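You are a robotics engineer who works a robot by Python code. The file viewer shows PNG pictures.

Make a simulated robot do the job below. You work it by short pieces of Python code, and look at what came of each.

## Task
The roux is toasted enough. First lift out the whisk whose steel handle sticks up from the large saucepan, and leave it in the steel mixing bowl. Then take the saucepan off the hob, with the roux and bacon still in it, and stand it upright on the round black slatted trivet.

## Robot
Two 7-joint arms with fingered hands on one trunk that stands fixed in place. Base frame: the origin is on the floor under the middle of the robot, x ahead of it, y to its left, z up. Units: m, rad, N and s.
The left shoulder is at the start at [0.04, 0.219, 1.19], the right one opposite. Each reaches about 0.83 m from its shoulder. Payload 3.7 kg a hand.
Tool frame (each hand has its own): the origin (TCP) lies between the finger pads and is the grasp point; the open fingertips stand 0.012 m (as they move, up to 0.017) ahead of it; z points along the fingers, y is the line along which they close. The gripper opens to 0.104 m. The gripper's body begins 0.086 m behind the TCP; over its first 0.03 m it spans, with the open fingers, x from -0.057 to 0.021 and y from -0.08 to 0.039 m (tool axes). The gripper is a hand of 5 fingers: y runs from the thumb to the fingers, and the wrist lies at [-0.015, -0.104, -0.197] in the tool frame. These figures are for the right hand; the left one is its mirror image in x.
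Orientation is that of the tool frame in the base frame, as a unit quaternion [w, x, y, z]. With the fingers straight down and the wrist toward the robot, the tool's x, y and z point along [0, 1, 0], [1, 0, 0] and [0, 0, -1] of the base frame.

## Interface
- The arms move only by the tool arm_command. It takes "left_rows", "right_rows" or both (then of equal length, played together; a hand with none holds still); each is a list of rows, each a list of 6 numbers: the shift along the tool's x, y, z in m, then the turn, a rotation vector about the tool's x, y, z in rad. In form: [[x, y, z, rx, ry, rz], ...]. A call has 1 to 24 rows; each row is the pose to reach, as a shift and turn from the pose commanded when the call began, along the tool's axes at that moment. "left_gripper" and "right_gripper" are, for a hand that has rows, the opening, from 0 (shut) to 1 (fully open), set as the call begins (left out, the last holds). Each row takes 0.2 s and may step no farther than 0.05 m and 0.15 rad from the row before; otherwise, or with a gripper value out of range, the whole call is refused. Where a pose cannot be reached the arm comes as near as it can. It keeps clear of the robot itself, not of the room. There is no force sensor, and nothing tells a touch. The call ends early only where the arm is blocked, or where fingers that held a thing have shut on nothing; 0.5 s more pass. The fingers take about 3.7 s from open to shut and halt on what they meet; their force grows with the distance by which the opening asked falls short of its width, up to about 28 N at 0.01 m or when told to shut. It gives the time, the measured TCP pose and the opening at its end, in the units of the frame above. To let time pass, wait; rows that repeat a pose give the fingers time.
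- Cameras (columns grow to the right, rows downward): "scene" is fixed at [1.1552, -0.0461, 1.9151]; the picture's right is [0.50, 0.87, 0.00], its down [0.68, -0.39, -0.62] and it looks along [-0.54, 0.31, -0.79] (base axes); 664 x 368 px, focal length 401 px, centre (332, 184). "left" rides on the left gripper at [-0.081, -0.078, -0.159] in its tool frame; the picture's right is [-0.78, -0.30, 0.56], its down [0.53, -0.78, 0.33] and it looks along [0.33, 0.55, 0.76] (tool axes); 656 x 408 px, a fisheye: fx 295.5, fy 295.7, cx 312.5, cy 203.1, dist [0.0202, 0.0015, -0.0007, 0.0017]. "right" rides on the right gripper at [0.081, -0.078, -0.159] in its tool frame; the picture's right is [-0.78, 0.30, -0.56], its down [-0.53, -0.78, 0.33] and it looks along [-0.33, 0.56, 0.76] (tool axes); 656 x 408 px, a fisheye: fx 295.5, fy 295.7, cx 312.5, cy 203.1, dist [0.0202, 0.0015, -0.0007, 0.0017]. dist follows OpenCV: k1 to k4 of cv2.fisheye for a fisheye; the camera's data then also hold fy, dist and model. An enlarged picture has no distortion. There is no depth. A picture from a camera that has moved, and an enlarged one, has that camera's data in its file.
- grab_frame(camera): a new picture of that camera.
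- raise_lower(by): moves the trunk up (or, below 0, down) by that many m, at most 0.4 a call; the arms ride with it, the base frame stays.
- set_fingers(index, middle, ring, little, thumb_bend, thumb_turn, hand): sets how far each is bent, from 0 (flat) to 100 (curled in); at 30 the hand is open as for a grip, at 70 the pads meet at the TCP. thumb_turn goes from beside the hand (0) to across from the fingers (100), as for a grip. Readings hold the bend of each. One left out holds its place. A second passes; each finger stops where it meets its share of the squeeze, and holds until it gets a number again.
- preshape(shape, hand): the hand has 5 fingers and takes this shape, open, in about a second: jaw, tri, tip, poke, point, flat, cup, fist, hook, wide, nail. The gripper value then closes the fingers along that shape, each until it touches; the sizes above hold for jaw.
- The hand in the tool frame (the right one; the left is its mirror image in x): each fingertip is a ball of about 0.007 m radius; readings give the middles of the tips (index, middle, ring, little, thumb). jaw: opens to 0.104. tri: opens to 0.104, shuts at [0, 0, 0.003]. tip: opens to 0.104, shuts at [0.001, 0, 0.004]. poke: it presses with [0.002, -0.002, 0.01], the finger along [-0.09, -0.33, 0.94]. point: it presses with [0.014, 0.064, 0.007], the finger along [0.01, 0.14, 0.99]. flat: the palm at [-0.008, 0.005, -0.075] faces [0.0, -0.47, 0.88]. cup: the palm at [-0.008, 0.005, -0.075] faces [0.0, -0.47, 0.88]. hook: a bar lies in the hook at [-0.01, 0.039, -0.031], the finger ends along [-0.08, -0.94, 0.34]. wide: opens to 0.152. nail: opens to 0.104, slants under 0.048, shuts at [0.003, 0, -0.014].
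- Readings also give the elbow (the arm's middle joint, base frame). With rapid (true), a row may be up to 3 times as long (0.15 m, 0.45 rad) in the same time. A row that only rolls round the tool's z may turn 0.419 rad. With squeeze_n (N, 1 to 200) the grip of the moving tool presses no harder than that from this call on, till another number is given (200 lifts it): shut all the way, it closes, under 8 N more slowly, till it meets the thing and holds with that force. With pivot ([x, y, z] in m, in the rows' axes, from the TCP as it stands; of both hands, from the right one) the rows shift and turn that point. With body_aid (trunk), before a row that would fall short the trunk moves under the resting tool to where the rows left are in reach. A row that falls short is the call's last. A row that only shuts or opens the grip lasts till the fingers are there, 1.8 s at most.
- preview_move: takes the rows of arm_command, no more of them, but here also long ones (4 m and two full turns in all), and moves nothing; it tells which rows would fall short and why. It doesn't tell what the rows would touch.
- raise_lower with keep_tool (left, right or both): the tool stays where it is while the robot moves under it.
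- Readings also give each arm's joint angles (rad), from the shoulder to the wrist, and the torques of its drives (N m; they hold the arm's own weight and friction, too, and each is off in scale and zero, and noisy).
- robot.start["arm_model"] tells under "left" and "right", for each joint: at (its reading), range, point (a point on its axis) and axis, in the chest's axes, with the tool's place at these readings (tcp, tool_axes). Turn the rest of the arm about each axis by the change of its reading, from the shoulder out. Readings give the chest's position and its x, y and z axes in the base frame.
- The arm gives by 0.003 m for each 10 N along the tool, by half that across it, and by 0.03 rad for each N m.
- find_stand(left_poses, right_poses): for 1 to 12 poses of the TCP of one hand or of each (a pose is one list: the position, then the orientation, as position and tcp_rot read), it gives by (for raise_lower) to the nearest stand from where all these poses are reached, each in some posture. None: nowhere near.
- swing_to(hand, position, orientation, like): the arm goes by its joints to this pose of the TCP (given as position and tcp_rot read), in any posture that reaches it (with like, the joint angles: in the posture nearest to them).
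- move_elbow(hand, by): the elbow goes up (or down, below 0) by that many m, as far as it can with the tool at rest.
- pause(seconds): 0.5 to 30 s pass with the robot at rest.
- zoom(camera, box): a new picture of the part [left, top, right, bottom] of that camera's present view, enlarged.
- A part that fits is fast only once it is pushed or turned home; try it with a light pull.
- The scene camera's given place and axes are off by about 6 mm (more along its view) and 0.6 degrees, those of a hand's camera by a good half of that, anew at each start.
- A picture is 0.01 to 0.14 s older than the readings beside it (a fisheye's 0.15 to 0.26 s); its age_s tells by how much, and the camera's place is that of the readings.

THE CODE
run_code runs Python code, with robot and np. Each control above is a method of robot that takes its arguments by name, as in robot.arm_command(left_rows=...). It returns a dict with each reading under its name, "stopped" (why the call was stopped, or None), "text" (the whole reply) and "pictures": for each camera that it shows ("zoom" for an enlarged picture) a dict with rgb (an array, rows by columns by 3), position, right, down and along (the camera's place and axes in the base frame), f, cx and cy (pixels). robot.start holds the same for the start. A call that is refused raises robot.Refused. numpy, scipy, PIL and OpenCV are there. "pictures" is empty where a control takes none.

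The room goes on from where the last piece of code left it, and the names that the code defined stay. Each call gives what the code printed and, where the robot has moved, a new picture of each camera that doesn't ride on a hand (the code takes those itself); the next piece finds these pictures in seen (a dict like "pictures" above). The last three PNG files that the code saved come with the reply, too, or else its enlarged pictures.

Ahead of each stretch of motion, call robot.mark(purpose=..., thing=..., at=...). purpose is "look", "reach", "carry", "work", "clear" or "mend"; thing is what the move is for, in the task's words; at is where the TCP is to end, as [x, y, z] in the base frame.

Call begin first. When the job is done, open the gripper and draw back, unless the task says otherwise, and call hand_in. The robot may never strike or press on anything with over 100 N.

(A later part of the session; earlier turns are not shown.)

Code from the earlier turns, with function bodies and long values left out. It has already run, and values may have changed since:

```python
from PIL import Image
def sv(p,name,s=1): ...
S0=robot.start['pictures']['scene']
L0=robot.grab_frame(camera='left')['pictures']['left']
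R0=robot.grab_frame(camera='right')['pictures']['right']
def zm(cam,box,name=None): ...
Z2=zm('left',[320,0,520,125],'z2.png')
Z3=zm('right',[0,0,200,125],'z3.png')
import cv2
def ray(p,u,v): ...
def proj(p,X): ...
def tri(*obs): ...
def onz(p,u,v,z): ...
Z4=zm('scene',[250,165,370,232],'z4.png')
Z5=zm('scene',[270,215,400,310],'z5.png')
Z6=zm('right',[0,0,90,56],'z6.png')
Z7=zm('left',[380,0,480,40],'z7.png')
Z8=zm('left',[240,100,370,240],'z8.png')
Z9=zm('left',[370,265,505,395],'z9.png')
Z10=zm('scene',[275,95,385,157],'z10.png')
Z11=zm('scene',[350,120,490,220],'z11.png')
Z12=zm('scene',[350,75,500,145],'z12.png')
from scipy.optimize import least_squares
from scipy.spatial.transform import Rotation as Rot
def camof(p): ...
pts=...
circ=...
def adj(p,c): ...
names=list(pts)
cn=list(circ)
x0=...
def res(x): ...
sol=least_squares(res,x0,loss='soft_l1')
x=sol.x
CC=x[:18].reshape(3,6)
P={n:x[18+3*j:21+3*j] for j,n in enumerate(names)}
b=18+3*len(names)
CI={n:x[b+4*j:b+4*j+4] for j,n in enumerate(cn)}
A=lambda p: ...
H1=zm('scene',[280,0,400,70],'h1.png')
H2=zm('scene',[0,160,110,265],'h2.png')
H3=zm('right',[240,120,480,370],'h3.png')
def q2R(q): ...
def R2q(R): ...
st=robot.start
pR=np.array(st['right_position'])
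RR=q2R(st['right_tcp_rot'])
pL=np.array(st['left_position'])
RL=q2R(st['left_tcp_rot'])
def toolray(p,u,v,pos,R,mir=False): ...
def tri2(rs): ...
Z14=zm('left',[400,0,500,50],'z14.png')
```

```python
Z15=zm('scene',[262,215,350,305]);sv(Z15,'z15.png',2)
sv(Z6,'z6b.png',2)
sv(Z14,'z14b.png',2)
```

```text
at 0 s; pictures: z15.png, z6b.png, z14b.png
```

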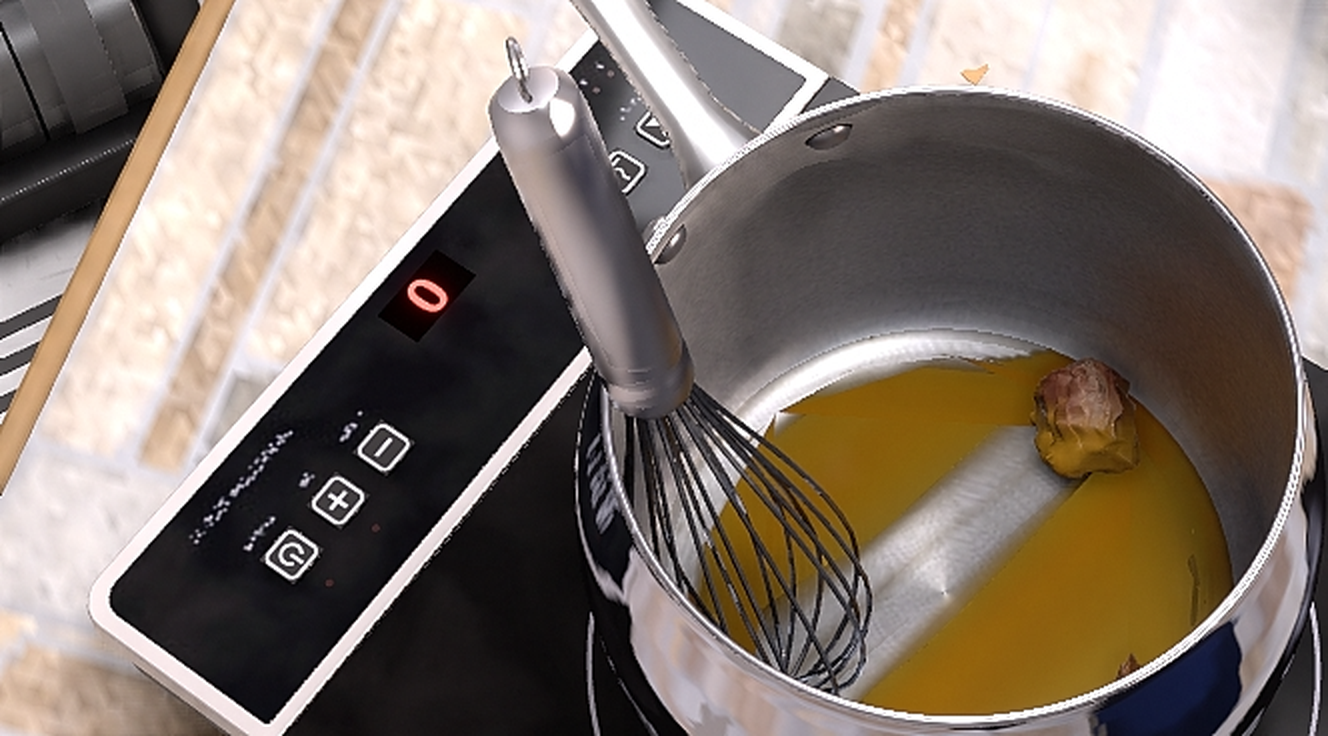

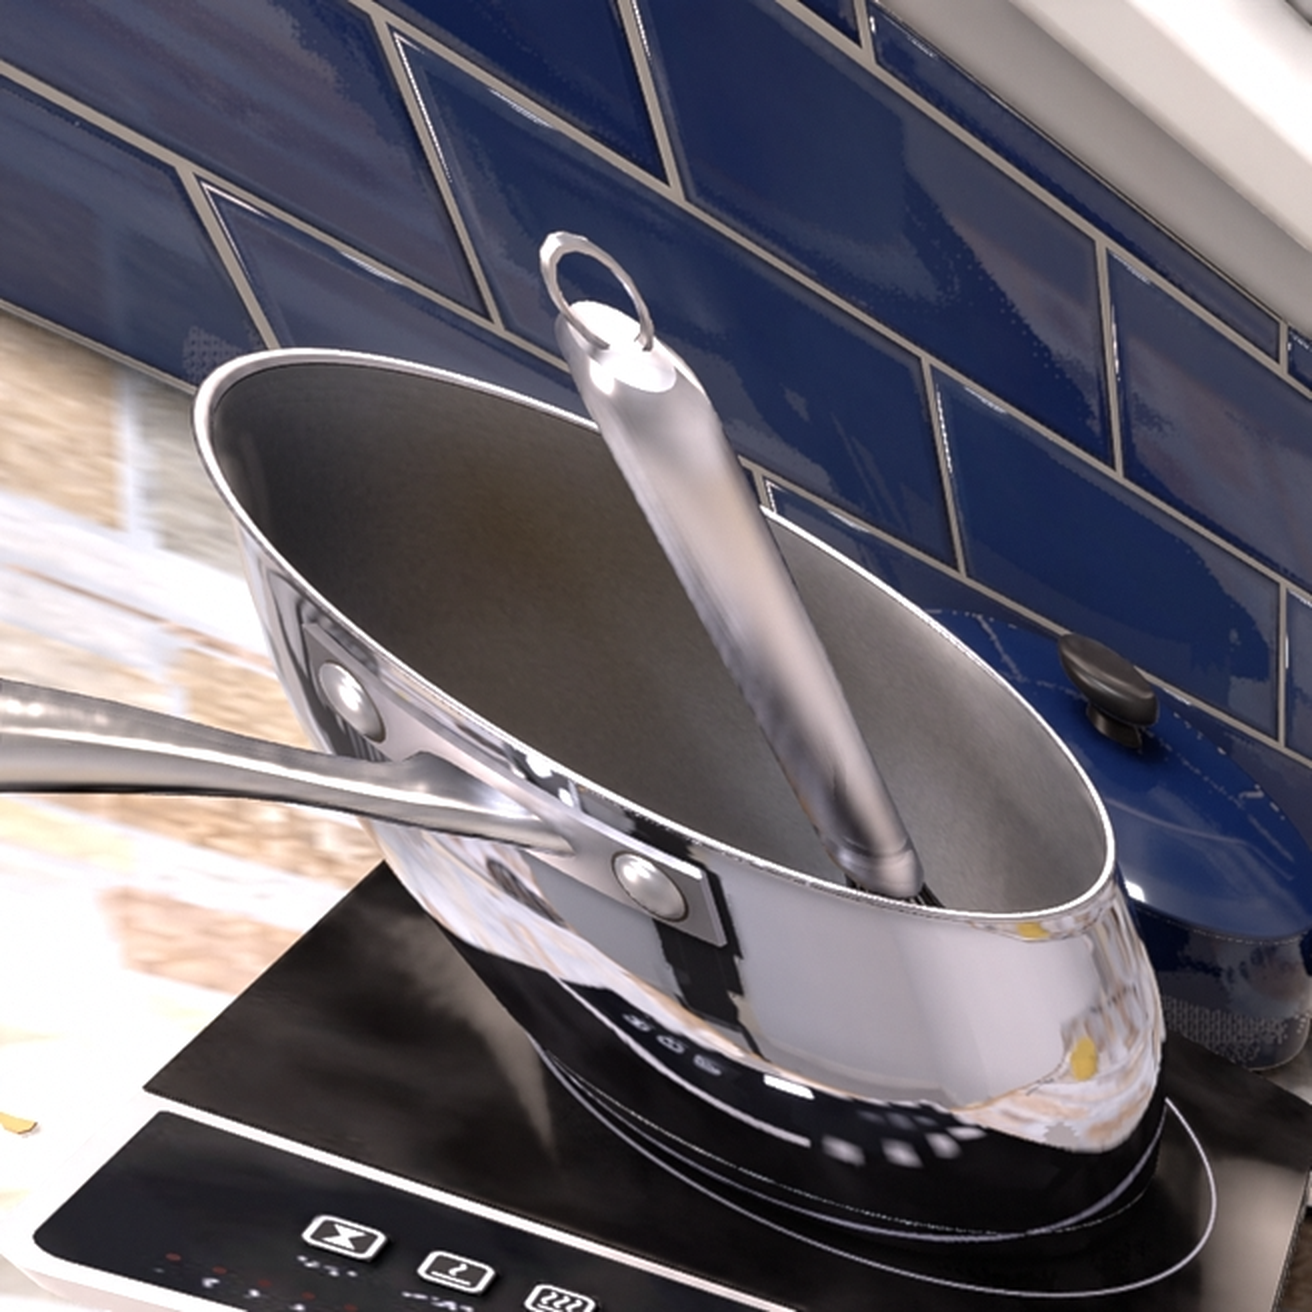

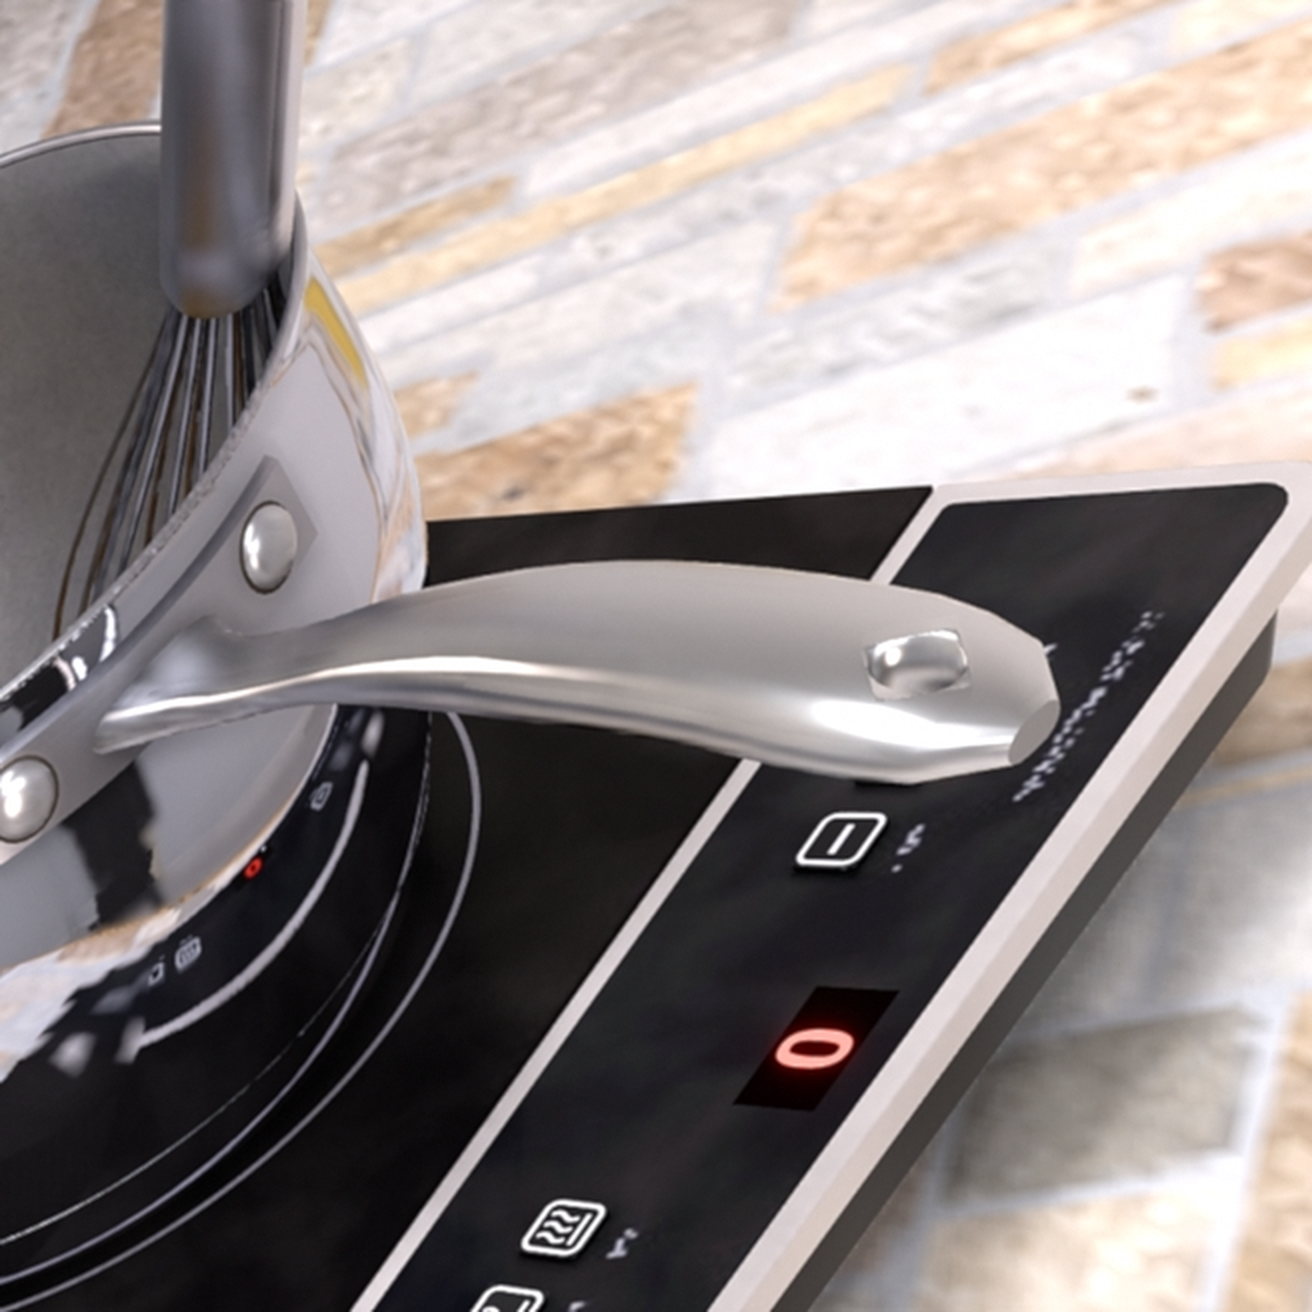

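```python
sil=[(Z15,[(503,160),(540,243),(578,325),(597,125),(632,210),(666,295)]),(Z6,[(622,470),(700,620),(790,785),(735,455),(803,600),(870,755)]),(Z14,[(163,20),(161,200),(304,20),(296,170)])]
rs=[ray(A(p),u/2,v/2) for p,l in sil for u,v in l]
def rw(x):
    a=np.array([x[0],x[1],1.218]);b=np.array([x[2],x[3],1.105]);d=(b-a)/np.linalg.norm(b-a)
    return [abs(np.dot(a-o,np.cross(d,e))/np.linalg.norm(np.cross(d,e)))-x[4] for o,e in rs]+list(0.5*(a-P['wtop'])[:2])
s=least_squares(rw,[0.728,0.102,0.768,0.114,0.012]);print(s.x,np.abs(s.fun).max())
WT=np.array([s.x[0],s.x[1],1.218]);WB=np.array([s.x[2],s.x[3],1.105]);WD=(WB-WT)/np.linalg.norm(WB-WT);print(WT,WD)
def along_axis(p,u,v,a=None,d=None):
    a=WT if a is None else a;d=WD if d is None else d
    o,e=ray(p,u,v);t=np.linalg.lstsq(np.stack([d,-e],1),o-a,rcond=None)[0]
    return round(t[0],4),round(np.linalg.norm(a+t[0]*d-o-t[1]*e),4)
for uv in [(650,385),(760,440),(830,505),(865,570),(872,610),(860,670),(815,670),(825,690)]:print(uv,along_axis(A(Z15),uv[0]/2,uv[1]/2))
print('pan floor centre',onz(A(Z15),946/2,595/2,0.972))
# handle
PC=np.array([0.8038,0.1844,0]);hd=P['hole']-PC;hd[2]=0;hd/=np.linalg.norm(hd);hn=np.array([hd[1],-hd[0],0]);print(hd,hn,np.degrees(np.arctan2(-hd[1],-hd[0])))
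print('rivet mid offset',((P['rivL']+P['rivR'])/2-PC)@hn)
edges=[(Z4,[(170,155),(203,210),(280,303),(370,400),(450,493),(525,590),(580,665),(620,730)]),
(Z4,[(250,107),(300,148),(370,225),(440,315),(510,420),(580,525),(650,630),(720,712)]),
(Z14,[(240,635),(330,620),(430,588),(550,566),(650,560),(760,567),(870,582),(960,598)]),
(Z14,[(130,745),(230,720),(320,703),(430,709),(550,724),(650,738),(750,760),(900,784)]),
(Z6,[(0,680),(100,698),(200,726),(320,752),(400,764)]),
(Z6,[(0,792),(100,793),(200,797),(300,806),(400,825)])]
def plane_pts(p,l):
    out=[]
    for u,v in l:
        o,d=ray(A(p),u/2,v/2);t=((PC-o)@hn)/(d@hn);X=o+t*d
        out.append(((X-PC)@hd,X[2],d@hd,d@hn,d[2]))
    return np.array(out)
from scipy.interpolate import CubicSpline
ks=np.array([0.10,0.14,0.18,0.23,0.28]);ss=np.linspace(0.095,0.30,200)
def rh(x):
    zc=CubicSpline(ks,x[:5])(ss);a=CubicSpline(ks,x[5:10])(ss);b=CubicSpline(ks,x[10:15])(ss);r=[]
    for p,l in edges:
        for u,v in l:
            o,d=ray(A(p),u/2,v/2);t=(ss-(o-PC)@hd)/(d@hd);X=o+t[:,None]*d
            q=np.hypot(((X-PC)@hn-x[15])/a,(X[:,2]-zc)/b);r.append((q.min()-1)*0.01)
    return np.array(r+list(0.05*np.diff(x[5:10]))+list(0.1*np.diff(x[10:15]))+[0.3*x[15]])
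s=least_squares(rh,[1.09,1.1,1.115,1.126,1.13]+[0.012]*5+[0.007]*5+[0],x_scale=0.001);print(s.x.round(4),np.abs(s.fun).max())
HZ=CubicSpline(ks,s.x[:5]);HA=CubicSpline(ks,s.x[5:10]);HB=CubicSpline(ks,s.x[10:15])
for q in np.arange(0.11,0.30,0.02):print(round(q,2),HZ(q).round(4),np.degrees(np.arctan(HZ(q,1))).round(1),(2*HA(q)).round(4),(2*HB(q)).round(4))
```

```text
[0.7281 0.1021 0.7666 0.1138 0.0122] 0.0005642283988429326
[0.7281 0.1021 1.218 ] [ 0.321   0.0979 -0.942 ]
(650, 385) (np.float64(0.1134), np.float64(0.0014))
(760, 440) (np.float64(0.1504), np.float64(0.0203))
(830, 505) (np.float64(0.1858), np.float64(0.0317))
(865, 570) (np.float64(0.2173), np.float64(0.0341))
(872, 610) (np.float64(0.235), np.float64(0.0317))
(860, 670) (np.float64(0.2584), np.float64(0.0218))
(815, 670) (np.float64(0.2502), np.float64(0.0096))
(825, 690) (np.float64(0.2605), np.float64(0.01))
pan floor centre [0.804  0.1844 0.972 ]
[-0.9872 -0.1596  0.    ] [-0.1596  0.9872  0.    ] 9.180829152988304
rivet mid offset 0.000473395858940687
[ 1.0878  1.1013  1.1162  1.1275  1.1316  0.0127  0.0088  0.0102  0.0135  0.0124  0.0069  0.0046  0.0064  0.0073  0.0063 -0.0002] 0.0006417542795820097
0.11 1.0906 17.0 0.0221 0.0113
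0.13 1.0975 20.5 0.0183 0.0092
0.15 1.1052 21.3 0.0177 0.0099
0.17 1.1128 19.6 0.0192 0.0118
0.19 1.1192 15.6 0.0219 0.0136
0.21 1.124 11.6 0.0247 0.0145
0.23 1.1275 8.2 0.027 0.0146
0.25 1.1298 5.2 0.0278 0.0141
0.27 1.1312 2.9 0.0265 0.0132
0.29 1.1319 1.2 0.0222 0.012
at 0 s; pictures: none, as the robot has not moved
```

```python
from scipy.spatial.transform import Slerp, RotationSpline
AM=robot.start['arm_model']
def fk(hand,q,chest):
    m=AM[hand];R=np.eye(3);t=np.zeros(3);pts_=[]
    for i in range(7):
        p=np.array(m['point'][i]);pts_.append(R@p+t+chest)
        Ri=Rot.from_rotvec(np.array(m['axis'][i])/np.linalg.norm(m['axis'][i])*(q[i]-m['at'][i])).as_matrix()
        t=t+R@(p-Ri@p);R=R@Ri
    return R@np.array(m['tcp'])+t+chest,R@np.array(m['tool_axes']).T,np.array(pts_)
def ik(hand,p,R,q0,chest):
    rg=np.array(AM[hand]['range'])
    def f(q):
        a,B,_=fk(hand,q,chest);return np.concatenate([a-p,0.3*Rot.from_matrix(B@R.T).as_rotvec(),0.002*(q-q0)])
    s=least_squares(f,np.clip(q0,rg[:,0]+1e-3,rg[:,1]-1e-3),bounds=(rg[:,0],rg[:,1]));return s.x,np.linalg.norm(s.fun[:6])
last=dict(robot.start)
cmd={'left':(pL.copy(),RL.copy()),'right':(pR.copy(),RR.copy())}
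def torows(hand,poses):
    p0,R0_=cmd[hand]
    return [[float(v) for v in np.concatenate([R0_.T@(p-p0),Rot.from_matrix(R0_.T@R).as_rotvec()])] for p,R in poses]
def path(way,vmax=0.04,wmax=0.12,n=None,ease=(True,True)):
    ps=np.array([w[0] for w in way]);Rs=Rot.from_matrix([w[1] for w in way])
    seg=[max(np.linalg.norm(ps[i+1]-ps[i])/vmax,(Rs[i].inv()*Rs[i+1]).magnitude()/wmax,1e-3) for i in range(len(way)-1)]
    T=np.concatenate([[0],np.cumsum(seg)])
    cs=CubicSpline(T,ps,bc_type='natural');rsl=Slerp(T,Rs)
    if n is None:n=int(np.ceil(T[-1]*1.05+1.2*sum(ease)))
    w=np.ones(n)
    for k,g in enumerate([0.3,0.6,0.9]):
        if k<n:
            if ease[0]:w[k]=min(w[k],g)
            if ease[1]:w[-1-k]=min(w[-1-k],g)
    t=np.clip(np.cumsum(w)/w.sum()*T[-1],0,T[-1])
    return [(cs(a),rsl(a).as_matrix()) for a in t]
def show(r,hands=('left','right')):
    print('t',r['t'],'stopped',r['stopped'],'chest',r['chest position'])
    for h in hands:
        e=Rot.from_matrix(q2R(r[h+'_tcp_rot'])@cmd[h][1].T).as_rotvec()
        print(h,r[h+'_position'],'err',(np.array(r[h+'_position'])-cmd[h][0]).round(4),e.round(3),'w',r[h+'_gripper_width'],r[h+'_shape'],r[h+'_bend'])
        print('  q',r[h+'_joint angles'],'tau',r[h+'_joint torques'],'elbow',r[h+'_elbow']);print('  tips',r[h+'_fingertips'])
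def go(left=None,right=None,**kw):
    global last
    a={}
    if left is not None:a['left_rows']=torows('left',left)
    if right is not None:a['right_rows']=torows('right',right)
    r=robot.arm_command(**a,**kw);last=r
    if left is not None:cmd['left']=(np.array(left[-1][0]),np.array(left[-1][1]))
    if right is not None:cmd['right']=(np.array(right[-1][0]),np.array(right[-1][1]))
    if r['stopped']:print(r['text'])
    show(r,[h for h,v in(('left',left),('right',right)) if v is not None]);return r
def whiskR(yaz,delta):
    y=np.array([np.cos(np.radians(yaz)),np.sin(np.radians(yaz)),0]);y[2]=-(y@WD)/WD[2];y/=np.linalg.norm(y)
    n=np.cross(WD,y);d=np.radians(delta)
    x=np.cos(d)*WD-np.sin(d)*n;z=np.sin(d)*WD+np.cos(d)*n
    return np.stack([x,y,z],1)
chest=np.array(last['chest position'])
qL=np.array(last['left_joint angles'])
for yaz in (80,65,50,35):
  for delta in (25,35):
    R=whiskR(yaz,delta);p=WT+0.052*WD+0.004*R[:,2]
    q,e=ik('left',p,R,qL,chest);_,_,J=fk('left',q,chest)
    low=[(p+R@np.array(v)).round(3) for v in([0.05,0.04,-0.012],[0.058,0,-0.09],[0.062,-0.05,-0.13])]
    print(yaz,delta,'z',R[:,2].round(2),'wrist',J[5].round(3),np.linalg.norm(J[5]-J[1]).round(3),q.round(2),round(e,4),low)
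```

```text
80 25 z [ 0.98 -0.15 -0.13] wrist [0.536 0.038 1.163] 0.529 [ 1.18  0.11 -0.94  1.18 -0.53 -1.34  2.59] 0.0001 [array([0.739, 0.156, 1.128]), array([0.655, 0.131, 1.123]), array([0.606, 0.089, 1.117])]
80 35 z [ 0.95 -0.12 -0.3 ] wrist [0.54  0.032 1.196] 0.534 [ 1.25  0.08 -0.94  1.15 -0.37 -1.44  2.43] 0.0001 [array([0.73 , 0.157, 1.131]), array([0.648, 0.129, 1.14 ]), array([0.6  , 0.086, 1.14 ])]
65 25 z [ 0.91 -0.38 -0.18] wrist [0.525 0.092 1.165] 0.502 [ 1.    0.13 -0.63  1.34 -0.51 -1.01  2.21] 0.0001 [array([0.75 , 0.16 , 1.132]), array([0.663, 0.156, 1.129]), array([0.605, 0.128, 1.121])]
65 35 z [ 0.88 -0.32 -0.34] wrist [0.482 0.162 1.22 ] 0.447 [-1.15  2.57  1.06  1.63  0.38 -1.05  2.97] 0.0808 [array([0.743, 0.162, 1.135]), array([0.656, 0.155, 1.146]), array([0.599, 0.125, 1.144])]
50 25 z [ 0.79 -0.57 -0.24] wrist [0.508 0.222 1.162] 0.47 [-1.15  2.57  0.8   1.52  2.86  0.73  0.44] 0.0723 [array([0.762, 0.16 , 1.136]), array([0.676, 0.178, 1.136]), array([0.614, 0.165, 1.127])]
50 35 z [ 0.77 -0.49 -0.4 ] wrist [0.498 0.179 1.218] 0.462 [-1.15  2.57  1.03  1.56  0.32 -0.81  2.89] 0.0513 [array([0.756, 0.164, 1.14 ]), array([0.67 , 0.177, 1.153]), array([0.607, 0.162, 1.151])]
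35 25 z [ 0.63 -0.71 -0.31] wrist [0.524 0.226 1.186] 0.484 [-1.15  2.57  0.86  1.44  2.86  0.49  0.34] 0.0355 [array([0.774, 0.157, 1.14 ]), array([0.694, 0.194, 1.144]), array([0.631, 0.197, 1.136])]
35 35 z [ 0.63 -0.63 -0.46] wrist [0.52  0.202 1.22 ] 0.482 [-1.15  2.57  1.    1.46  0.29 -0.52  2.81] 0.0312 [array([0.768, 0.162, 1.144]), array([0.688, 0.193, 1.161]), array([0.624, 0.194, 1.16 ])]
at 0 s; pictures: none, as the robot has not moved
```

```python
def follow(hand,poses,q,chest,verbose=False):
    out=[]
    for p,R in poses:
        q,e=ik(hand,p,R,q,chest);out.append(q)
        if verbose:
            J=fk(hand,q,chest)[2];print(np.round(p,3),q.round(2),round(e,4),'elb',J[3].round(2),'wr',J[5].round(2))
    return out
RG=whiskR(45,33);PG=WT+0.052*WD+0.005*RG[:,2]
PRE=PG-0.075*RG[:,2]
print(RG,PG,PRE)
Rm=Slerp([0,1],Rot.from_matrix([RL,RG]))(0.72).as_matrix()
pa=path([(pL,RL),(PG-0.21*RG[:,2]+[-0.02,0,0],Rm),(PRE,RG)],vmax=0.042,wmax=0.13)
print(len(pa))
qs=follow('left',pa+[(PG,RG)],qL,chest,True)
print(robot.preview_move(left_rows=torows('left',pa+[(PG,RG)]))['text'])
```

```text
[[-0.0929  0.6746  0.7324]
 [ 0.4806  0.6746 -0.5604]
 [-0.872   0.2999 -0.3869]] [0.7484 0.1043 1.1671] [0.6935 0.1464 1.1961]
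16
[0.301 0.429 1.282] [ 0.69  1.85  0.19  1.85  1.91 -1.69  0.35] 0.0 elb [-0.    0.52  1.27] wr [0.19 0.45 1.48]
[0.319 0.415 1.282] [ 0.62  1.87  0.21  1.87  1.92 -1.6   0.42] 0.0 elb [-0.    0.52  1.28] wr [0.2  0.44 1.47]
[0.345 0.394 1.281] [ 0.52  1.89  0.25  1.89  1.93 -1.47  0.52] 0.0 elb [0.   0.52 1.29] wr [0.22 0.43 1.46]
[0.375 0.37  1.281] [ 0.41  1.93  0.29  1.92  1.92 -1.31  0.64] 0.0 elb [0.01 0.51 1.3 ] wr [0.24 0.41 1.45]
[0.404 0.347 1.279] [ 0.3   1.97  0.32  1.94  1.9  -1.16  0.76] 0.0 elb [0.02 0.51 1.32] wr [0.26 0.39 1.44]
[0.434 0.324 1.277] [ 0.19  2.02  0.35  1.96  1.86 -1.    0.9 ] 0.0 elb [0.03 0.5  1.33] wr [0.28 0.38 1.43]
[0.463 0.302 1.274] [ 0.09  2.08  0.37  1.98  1.79 -0.84  1.07] 0.0 elb [0.04 0.49 1.35] wr [0.3  0.36 1.41]
[0.493 0.28  1.269] [-0.02  2.15  0.39  1.98  1.67 -0.69  1.29] 0.0 elb [0.06 0.48 1.37] wr [0.32 0.34 1.4 ]
[0.522 0.258 1.263] [-0.15  2.21  0.43  1.98  1.47 -0.58  1.58] 0.0 elb [0.09 0.47 1.38] wr [0.34 0.32 1.38]
[0.552 0.237 1.256] [-0.31  2.23  0.53  1.97  1.19 -0.56  1.9 ] 0.0 elb [0.12 0.46 1.38] wr [0.36 0.3  1.35]
[0.581 0.217 1.246] [-0.5   2.25  0.67  1.95  0.93 -0.6   2.19] 0.0 elb [0.15 0.46 1.37] wr [0.38 0.28 1.33]
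[0.611 0.198 1.234] [-0.68  2.29  0.79  1.9   0.71 -0.66  2.43] 0.0 elb [0.19 0.45 1.35] wr [0.41 0.26 1.3 ]
[0.64  0.179 1.221] [-0.84  2.35  0.88  1.84  0.53 -0.72  2.62] 0.0 elb [0.22 0.43 1.34] wr [0.43 0.24 1.28]
[0.667 0.163 1.209] [-0.98  2.42  0.95  1.76  0.39 -0.77  2.77] 0.0 elb [0.25 0.42 1.32] wr [0.45 0.21 1.25]
[0.685 0.152 1.2  ] [-1.06  2.47  0.99  1.7   0.32 -0.8   2.86] 0.0 elb [0.27 0.4  1.31] wr [0.47 0.2  1.24]
[0.693 0.146 1.196] [-1.1   2.49  1.01  1.67  0.28 -0.81  2.9 ] 0.0 elb [0.28 0.4  1.3 ] wr [0.48 0.19 1.23]
[0.748 0.104 1.167] [-1.15  2.57  1.    1.53  0.25 -0.71  2.94] 0.0437 elb [0.3  0.38 1.29] wr [0.51 0.19 1.21]
left hand would fall short: row 17 (row 17: joint 1, 2 at its end (1 is at the shoulder); short by 0.049 m and 0.0 rad; another posture of the arm reaches the last pose; with body_aid the robot looks for a place from which the rows are in reach)
left fingertips at the last pose, as now bent (base frame): [[0.789, 0.137, 1.189], [0.789, 0.146, 1.174], [0.785, 0.157, 1.161], [0.768, 0.173, 1.155], [0.709, 0.062, 1.149]]
at 0 s; pictures: scene
```

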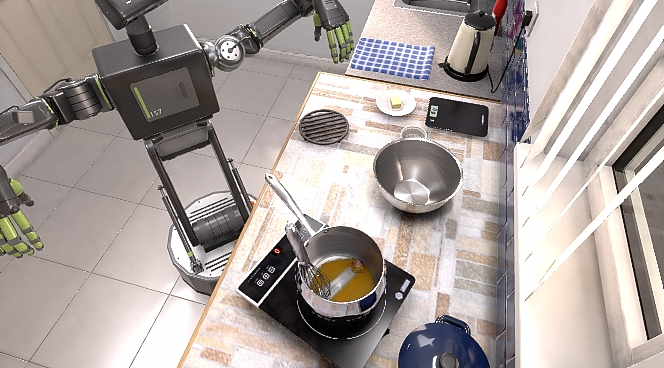

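```python
for seed in ([1.2,0.35,-0.5,1.5,-0.3,-0.7,1.9],[1.5,0.55,-1.1,1.6,0,-0.7,2.0],[1.8,0.65,-1.6,1.6,0.2,-0.8,2.4]):
    q,e=ik('left',PRE,RG,np.array(seed),chest);print('sol',q.round(2),e,fk('left',q,chest)[2][3])
    for t in np.linspace(0,1,9):
        p,R,J=fk('left',qL+(q-qL)*t,chest);print('   ',p.round(3),R[:,2].round(2),'elb',J[3].round(2),'wr',J[5].round(2))
    follow('left',[(PG,RG)],q,chest,True)
```

```text
sol [ 1.04  0.46 -0.61  1.67  0.16 -1.05  1.74] 1.5273935717469783e-05 [0.2969 0.3487 1.056 ]
    [0.291 0.436 1.282] [ 0.  0. -1.] elb [-0.    0.52  1.27] wr [0.19 0.45 1.48]
    [0.353 0.456 1.254] [ 0.1  -0.13 -0.99] elb [0.03 0.53 1.23] wr [0.23 0.48 1.44]
    [0.417 0.463 1.223] [ 0.21 -0.24 -0.95] elb [0.07 0.53 1.19] wr [0.27 0.49 1.39]
    [0.481 0.454 1.194] [ 0.32 -0.31 -0.9 ] elb [0.11 0.53 1.15] wr [0.32 0.48 1.35]
    [0.543 0.427 1.171] [ 0.42 -0.36 -0.83] elb [0.15 0.51 1.12] wr [0.37 0.45 1.31]
    [0.599 0.383 1.158] [ 0.52 -0.4  -0.75] elb [0.2  0.48 1.09] wr [0.41 0.4  1.28]
    [0.646 0.32  1.156] [ 0.62 -0.44 -0.66] elb [0.23 0.44 1.07] wr [0.45 0.34 1.25]
    [0.68  0.24  1.169] [ 0.69 -0.49 -0.53] elb [0.27 0.4  1.06] wr [0.47 0.27 1.24]
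    [0.694 0.146 1.196] [ 0.73 -0.56 -0.39] elb [0.3  0.35 1.06] wr [0.48 0.19 1.23]
[0.748 0.104 1.167] [ 1.09  0.29 -0.67  1.37  0.04 -0.89  1.77] 0.0 elb [0.32 0.3  1.06] wr [0.53 0.15 1.2 ]
sol [ 1.32  0.67 -1.09  1.67  0.24 -0.98  2.14] 7.941742302034079e-06 [0.2929 0.4025 1.1354]
    [0.291 0.436 1.282] [ 0.  0. -1.] elb [-0.    0.52  1.27] wr [0.19 0.45 1.48]
    [0.35  0.458 1.251] [ 0.1  -0.16 -0.98] elb [0.02 0.53 1.23] wr [0.23 0.48 1.44]
    [0.413 0.467 1.219] [ 0.2  -0.26 -0.94] elb [0.06 0.54 1.2 ] wr [0.27 0.49 1.39]
    [0.478 0.46  1.19 ] [ 0.32 -0.33 -0.89] elb [0.1  0.53 1.17] wr [0.32 0.47 1.35]
    [0.54  0.435 1.169] [ 0.43 -0.36 -0.83] elb [0.14 0.52 1.15] wr [0.37 0.44 1.31]
    [0.598 0.391 1.159] [ 0.54 -0.38 -0.75] elb [0.18 0.5  1.14] wr [0.41 0.4  1.28]
    [0.647 0.327 1.161] [ 0.64 -0.41 -0.65] elb [0.22 0.47 1.13] wr [0.45 0.34 1.26]
    [0.681 0.245 1.175] [ 0.71 -0.47 -0.52] elb [0.26 0.44 1.13] wr [0.47 0.27 1.24]
    [0.694 0.146 1.196] [ 0.73 -0.56 -0.39] elb [0.29 0.4  1.14] wr [0.48 0.19 1.23]
[0.748 0.104 1.167] [ 1.33  0.47 -1.13  1.37  0.13 -0.86  2.17] 0.0 elb [0.32 0.35 1.13] wr [0.53 0.15 1.2 ]
sol [ 1.69  0.73 -1.62  1.67  0.28 -0.9   2.51] 4.111435313004053e-06 [0.2864 0.4164 1.2184]
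    [0.291 0.436 1.282] [ 0.  0. -1.] elb [-0.    0.52  1.27] wr [0.19 0.45 1.48]
    [0.351 0.459 1.247] [ 0.09 -0.19 -0.98] elb [0.02 0.53 1.23] wr [0.23 0.48 1.43]
    [0.417 0.466 1.212] [ 0.21 -0.31 -0.93] elb [0.06 0.54 1.2 ] wr [0.28 0.49 1.39]
    [0.484 0.455 1.182] [ 0.33 -0.37 -0.87] elb [0.1  0.53 1.18] wr [0.33 0.47 1.34]
    [0.549 0.425 1.163] [ 0.45 -0.39 -0.8 ] elb [0.14 0.52 1.17] wr [0.38 0.43 1.31]
    [0.607 0.376 1.158] [ 0.57 -0.4  -0.72] elb [0.18 0.5  1.17] wr [0.42 0.38 1.28]
    [0.653 0.311 1.165] [ 0.67 -0.41 -0.61] elb [0.22 0.48 1.17] wr [0.45 0.32 1.26]
    [0.683 0.233 1.181] [ 0.73 -0.47 -0.5 ] elb [0.26 0.45 1.19] wr [0.47 0.25 1.24]
    [0.693 0.146 1.196] [ 0.73 -0.56 -0.39] elb [0.29 0.42 1.22] wr [0.48 0.19 1.23]
[0.748 0.104 1.167] [ 1.62  0.52 -1.62  1.37  0.21 -0.81  2.55] 0.0 elb [0.32 0.36 1.2 ] wr [0.53 0.15 1.2 ]
at 0 s; pictures: none, as the robot has not moved
```

```python
PRE=PG-0.14*RG[:,2]+np.array([0,0,0.01])
q,e=ik('left',PRE,RG,np.array([1.3,0.8,-1.05,1.85,0.3,-1.0,2.1]),chest);print(q,e)
for t in np.linspace(0,1,9):print(fk('left',qL+(q-qL)*t,chest)[0])
robot.mark(purpose='reach',thing='whisk',at=[float(v) for v in PG])
r=robot.preshape(shape='tri',hand='left');show(r,['left'])
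r=robot.swing_to(hand='left',position=[float(v) for v in PRE],orientation=R2q(RG),like=[float(v) for v in q]);last=r
cmd['left']=(PRE.copy(),RG.copy());show(r)
L1=robot.grab_frame(camera='left')['pictures']['left'];sv(L1,'l1.png',2)
```

```text
[ 1.3433  0.8338 -1.0228  1.8597  0.3702 -1.0558  2.0881] 2.8002453752470887e-06
[0.2909 0.4356 1.2825]
[0.3425 0.453  1.2542]
[0.3972 0.4588 1.2275]
[0.4531 0.4511 1.2057]
[0.5081 0.4285 1.1918]
[0.5591 0.3901 1.1877]
[0.6021 0.3357 1.1942]
[0.6326 0.2659 1.2098]
[0.6459 0.1828 1.2312]
t 0.9 stopped None chest [0.0004, -0.0001, 1.1885]
left [0.2923, 0.4361, 1.2818] err [ 0.0004 -0.0004 -0.0001] [-0.001  0.001 -0.   ] w 0.1019 tri [31.0, 30.0, 93.0, 92.0, 30.0, 97.0]
  q [0.721, 1.843, 0.176, 1.85, 1.906, -1.733, 0.321] tau [1.72, 9.17, 5.07, -2.15, -0.22, 0.72, 0.01] elbow [-0.005, 0.5269, 1.2698]
  tips [[-0.0084, 0.0588, 0.0032], [0.0095, 0.058, 0.0036], [0.0253, -0.0065, -0.0528], [0.0374, -0.009, -0.0542], [0.0, -0.059, 0.0024]]
t 4.7 stopped None chest [0.0022, -0.0008, 1.1878]
left [0.6459, 0.1828, 1.2322] err [0.    0.    0.001] [-0.003  0.003 -0.002] w 0.1019 tri [31.0, 30.0, 95.0, 96.0, 30.0, 97.0]
  q [1.607, 0.906, -1.368, 1.873, 0.396, -0.991, 2.3] tau [13.61, -0.09, 7.65, -0.18, -0.92, 0.34, -0.12] elbow [0.2498, 0.4564, 1.2022]
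  tips [[-0.0084, 0.0588, 0.0032], [0.0095, 0.058, 0.0036], [0.0256, -0.0065, -0.0553], [0.0371, -0.0076, -0.0612], [0.0001, -0.0602, 0.0017]]
right [0.5003, -0.3388, 1.2644] err [ 0.0005 -0.0006  0.001 ] [ 0.001 -0.001 -0.   ] w 0.1035 jaw [30.0, 30.0, 30.0, 30.0, 30.0, 97.0]
  q [2.007, 1.005, -1.248, 1.538, -1.688, 1.712, -2.634] tau [12.43, -3.19, 5.07, -0.46, -0.65, -0.72, -0.1] elbow [0.2054, -0.4779, 1.2749]
  tips [[0.0063, 0.0581, 0.0022], [-0.0107, 0.0591, 0.0039], [-0.0285, 0.0592, -0.0003], [-0.043, 0.0561, -0.0186], [-0.0003, -0.0591, 0.0023]]
at 5 s; pictures: scene, l1.png
```

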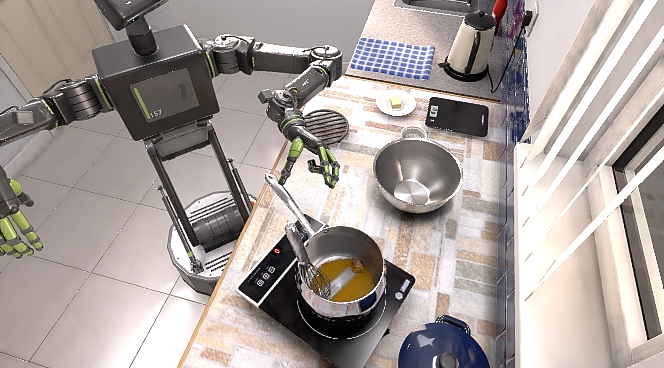

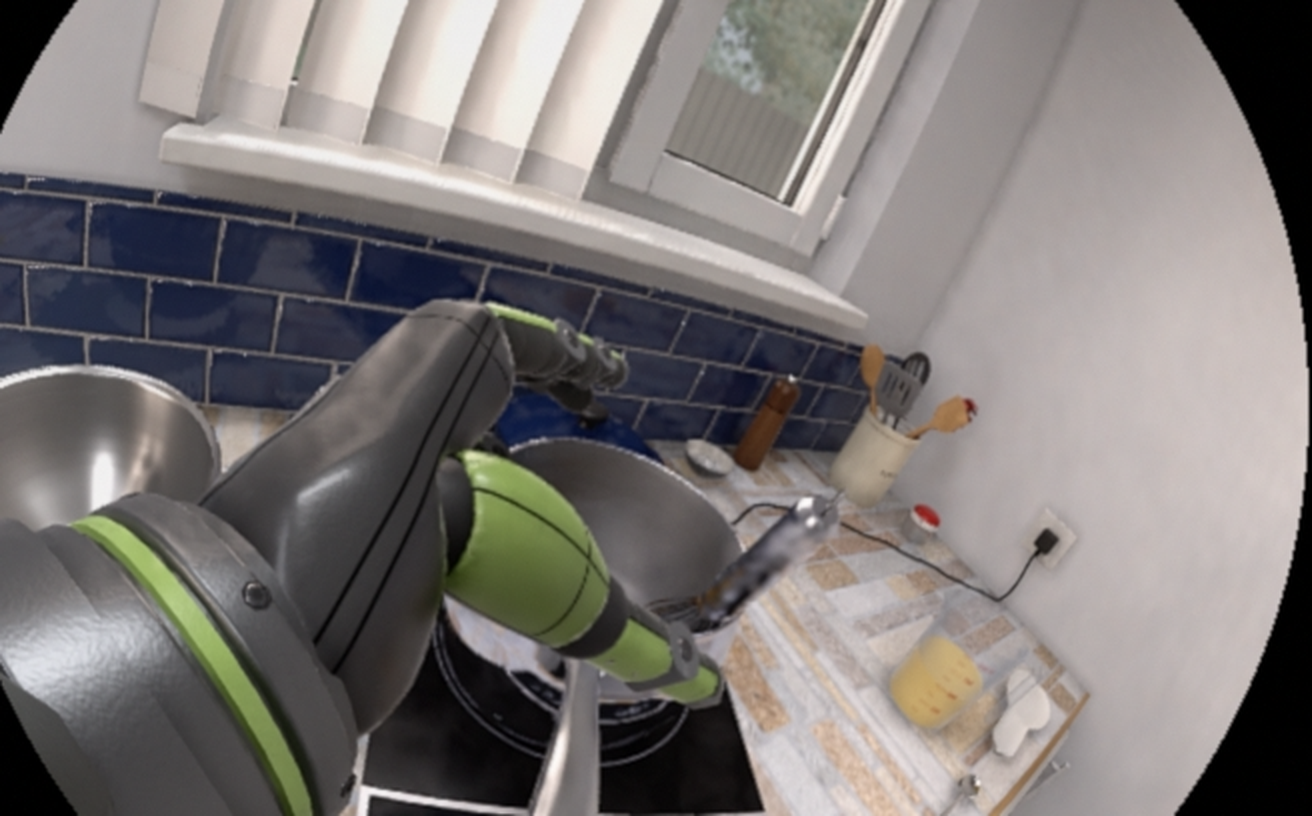

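```python
def camR(p):return np.stack([p['right'],p['down'],p['along']],1)
CT={'left':np.concatenate([camR(L0).T@CC[1,:3],camR(L0).T@CC[1,3:]]),'right':np.concatenate([camR(R0).T@CC[2,:3],camR(R0).T@CC[2,3:]]),'scene':np.concatenate([camR(S0).T@CC[0,:3],camR(S0).T@CC[0,3:]])}
def cal(p,cam):
    M=camR(p);return adj(p,np.concatenate([M@CT[cam][:3],M@CT[cam][3:]]))
def zc(cam,box):return cal(zm(cam,box),cam)
def zat(cam,X,half):
    f=robot.grab_frame(camera=cam)['pictures'][cam];u,v=proj(f,X)[0];H,W=f['rgb'].shape[:2]
    hx=half*(1.8 if cam=='scene' else 1)
    box=[max(0,u-hx),max(0,v-half),min(W,u+hx),min(H,v+half)]
    return zc(cam,[int(b) for b in box])
def ov(p,sets,name,s=2):
    im=cv2.resize(np.ascontiguousarray(p['rgb']).astype('uint8'),None,fx=s,fy=s,interpolation=cv2.INTER_CUBIC)
    for k,X in enumerate(sets):
        for u,v in proj(p,np.array(X)):
            if abs(u)<5000 and abs(v)<5000:cv2.circle(im,(int(u*s),int(v*s)),3,[(255,0,0),(0,200,255),(255,0,255),(0,255,0)][k%4],-1)
    Image.fromarray(im).save(name)
wax=[WT+WD*s for s in np.arange(0,0.27,0.02)]
hl=[PC+hd*s+[0,0,HZ(s)]+hn*k*HA(s) for s in np.arange(0.11,0.30,0.02) for k in(-1,1)]
Y1=zat('left',WT+0.06*WD,55);ov(Y1,[wax],'y1.png',1.5)
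Y2=zc('left',[230,310,340,408]);ov(Y2,[hl],'y2.png',1.5)
Y3=zat('scene',cmd['left'][0]-0.04*RG[:,2],45)
tips=lambda r,h:(q2R(r[h+'_tcp_rot'])@np.array(r[h+'_fingertips']).T).T+r[h+'_position']
ov(Y3,[tips(last,'left')],'y3.png')
```

```text
at 5 s; pictures: y1.png, y2.png, y3.png
```

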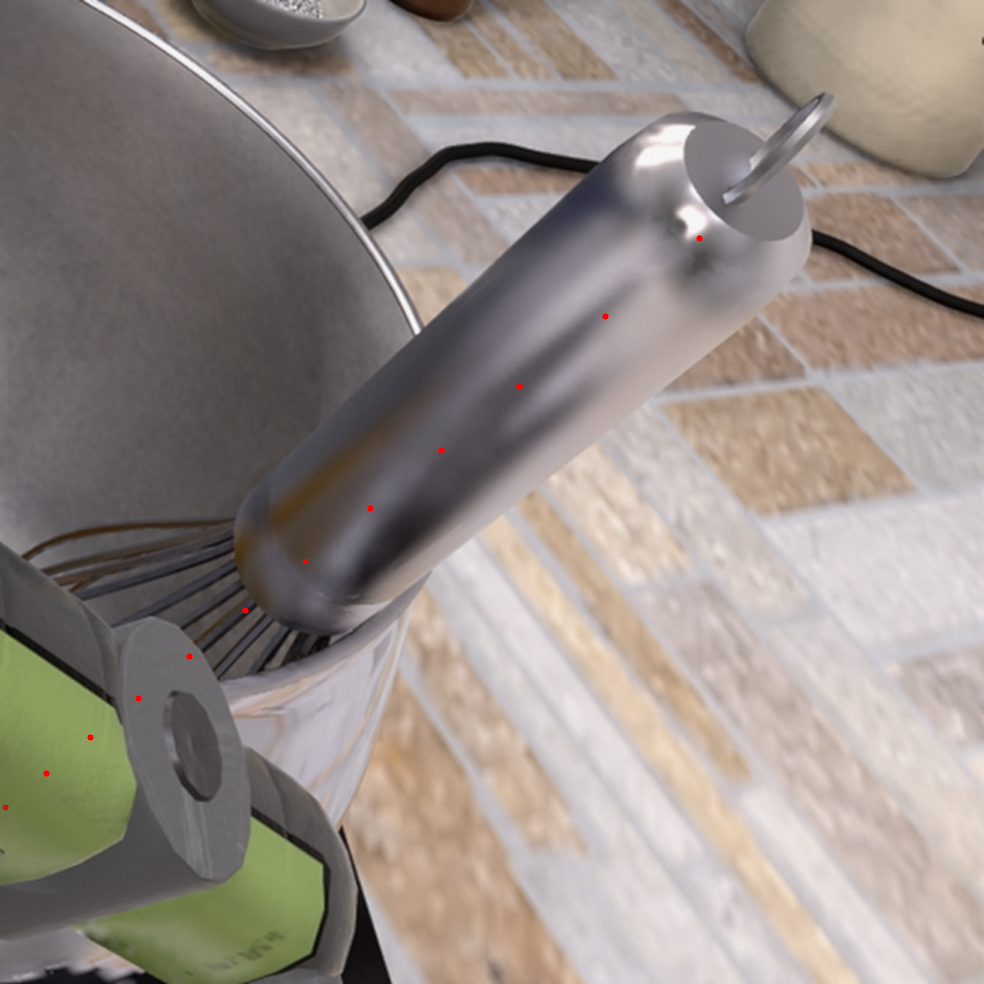

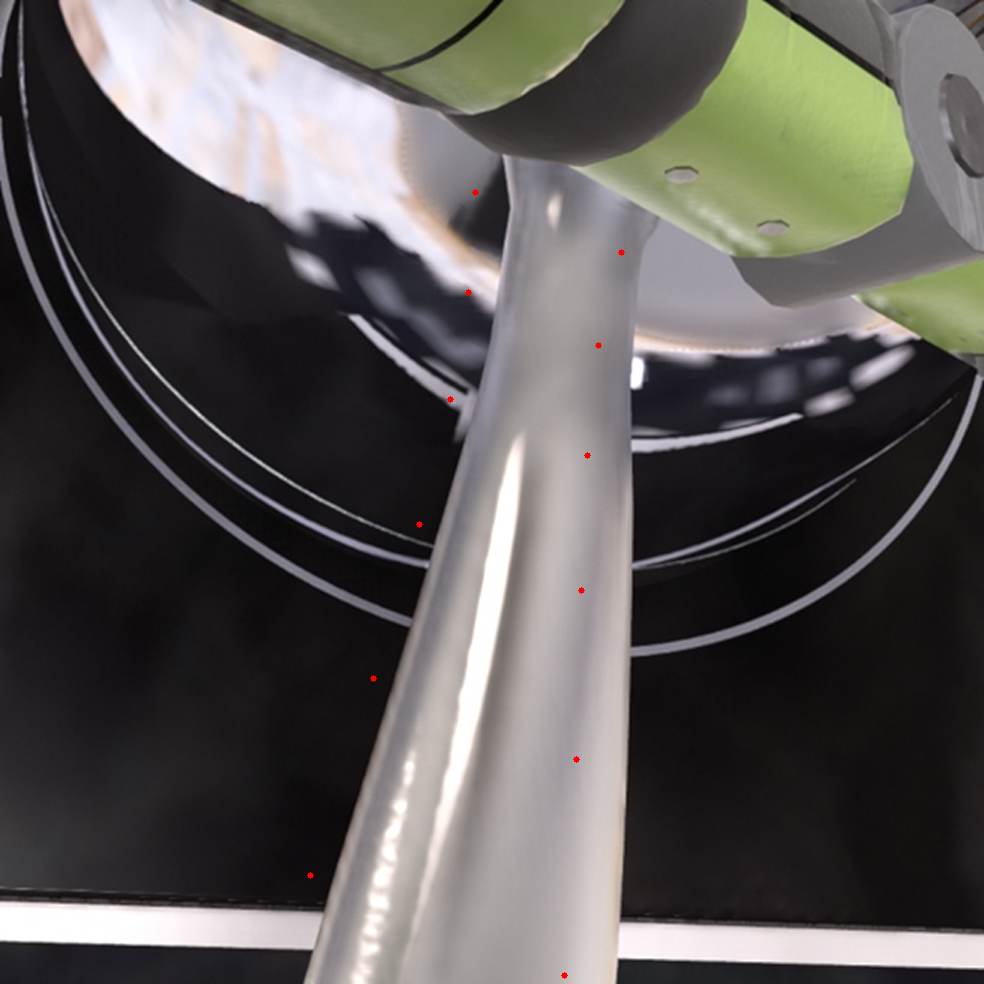

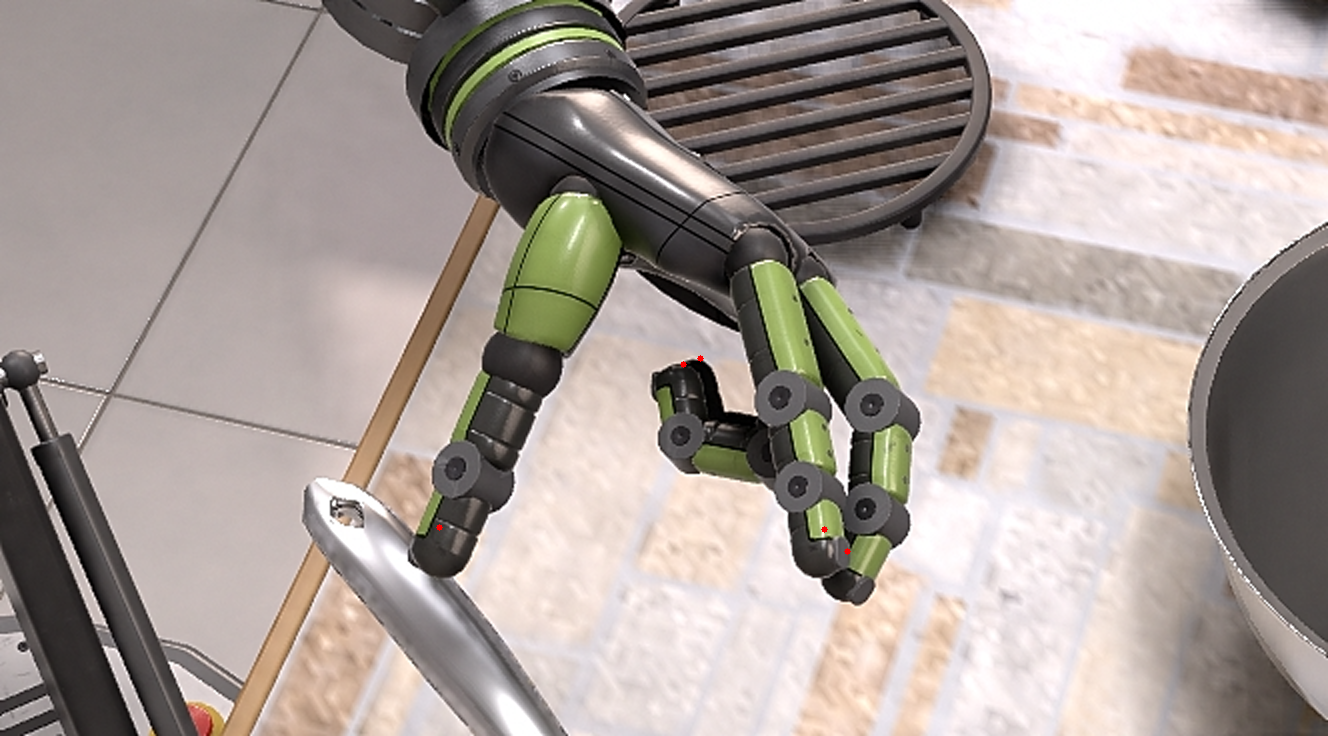

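```python
R1=robot.grab_frame(camera='right')['pictures']['right']
print({k:v for k,v in L1.items() if k!='rgb'})
pl=np.array(last['left_position']);Rl=q2R(last['left_tcp_rot'])
print(Rl.T@(L1['position']-pl),RL.T@(L0['position']-pL));print(Rl.T@camR(L1),RL.T@camR(L0))
X1=zm('left',[430,240,560,408],'x1.png')
X2=zm('right',[215,0,425,145],'x2.png')
X3=zm('left',[160,310,300,408],'x3.png')
X4=zm('left',[int(proj(L1,WT+0.06*WD)[0,0]-55),int(proj(L1,WT+0.06*WD)[0,1]-55),int(proj(L1,WT+0.06*WD)[0,0]+55),int(proj(L1,WT+0.06*WD)[0,1]+55)]);print(X4['f'],X4['cx'],X4['cy'],Y1['f'],Y1['cx'],Y1['cy'])
X5=zm('left',[230,310,340,408])
```

```text
{'position': array([0.4844, 0.1788, 1.3405]), 'right': array([ 0.2813, -0.8831,  0.3757]), 'down': array([-0.3316, -0.4567, -0.8254]), 'along': array([ 0.9005,  0.1077, -0.4212]), 'f': 295.5, 'cx': 312.5, 'cy': 203.1, 'fy': 295.7, 'dist': array([ 0.0202,  0.0015, -0.0007,  0.0017]), 'model': 'fisheye', 'age_s': 0.23}
[-0.0812 -0.0799 -0.1576] [-0.0826 -0.0779 -0.1582]
[[-0.7766  0.5341  0.3342]
 [-0.2942 -0.7764  0.5573]
 [ 0.5572  0.3343  0.76  ]] [[-0.7752  0.5365  0.3337]
 [-0.2982 -0.7763  0.5554]
 [ 0.557   0.331   0.7617]]
1495.2 -35.9 -157.1 1495.2 -35.9 -157.1
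at 5 s; pictures: x1.png, x2.png, x3.png
```

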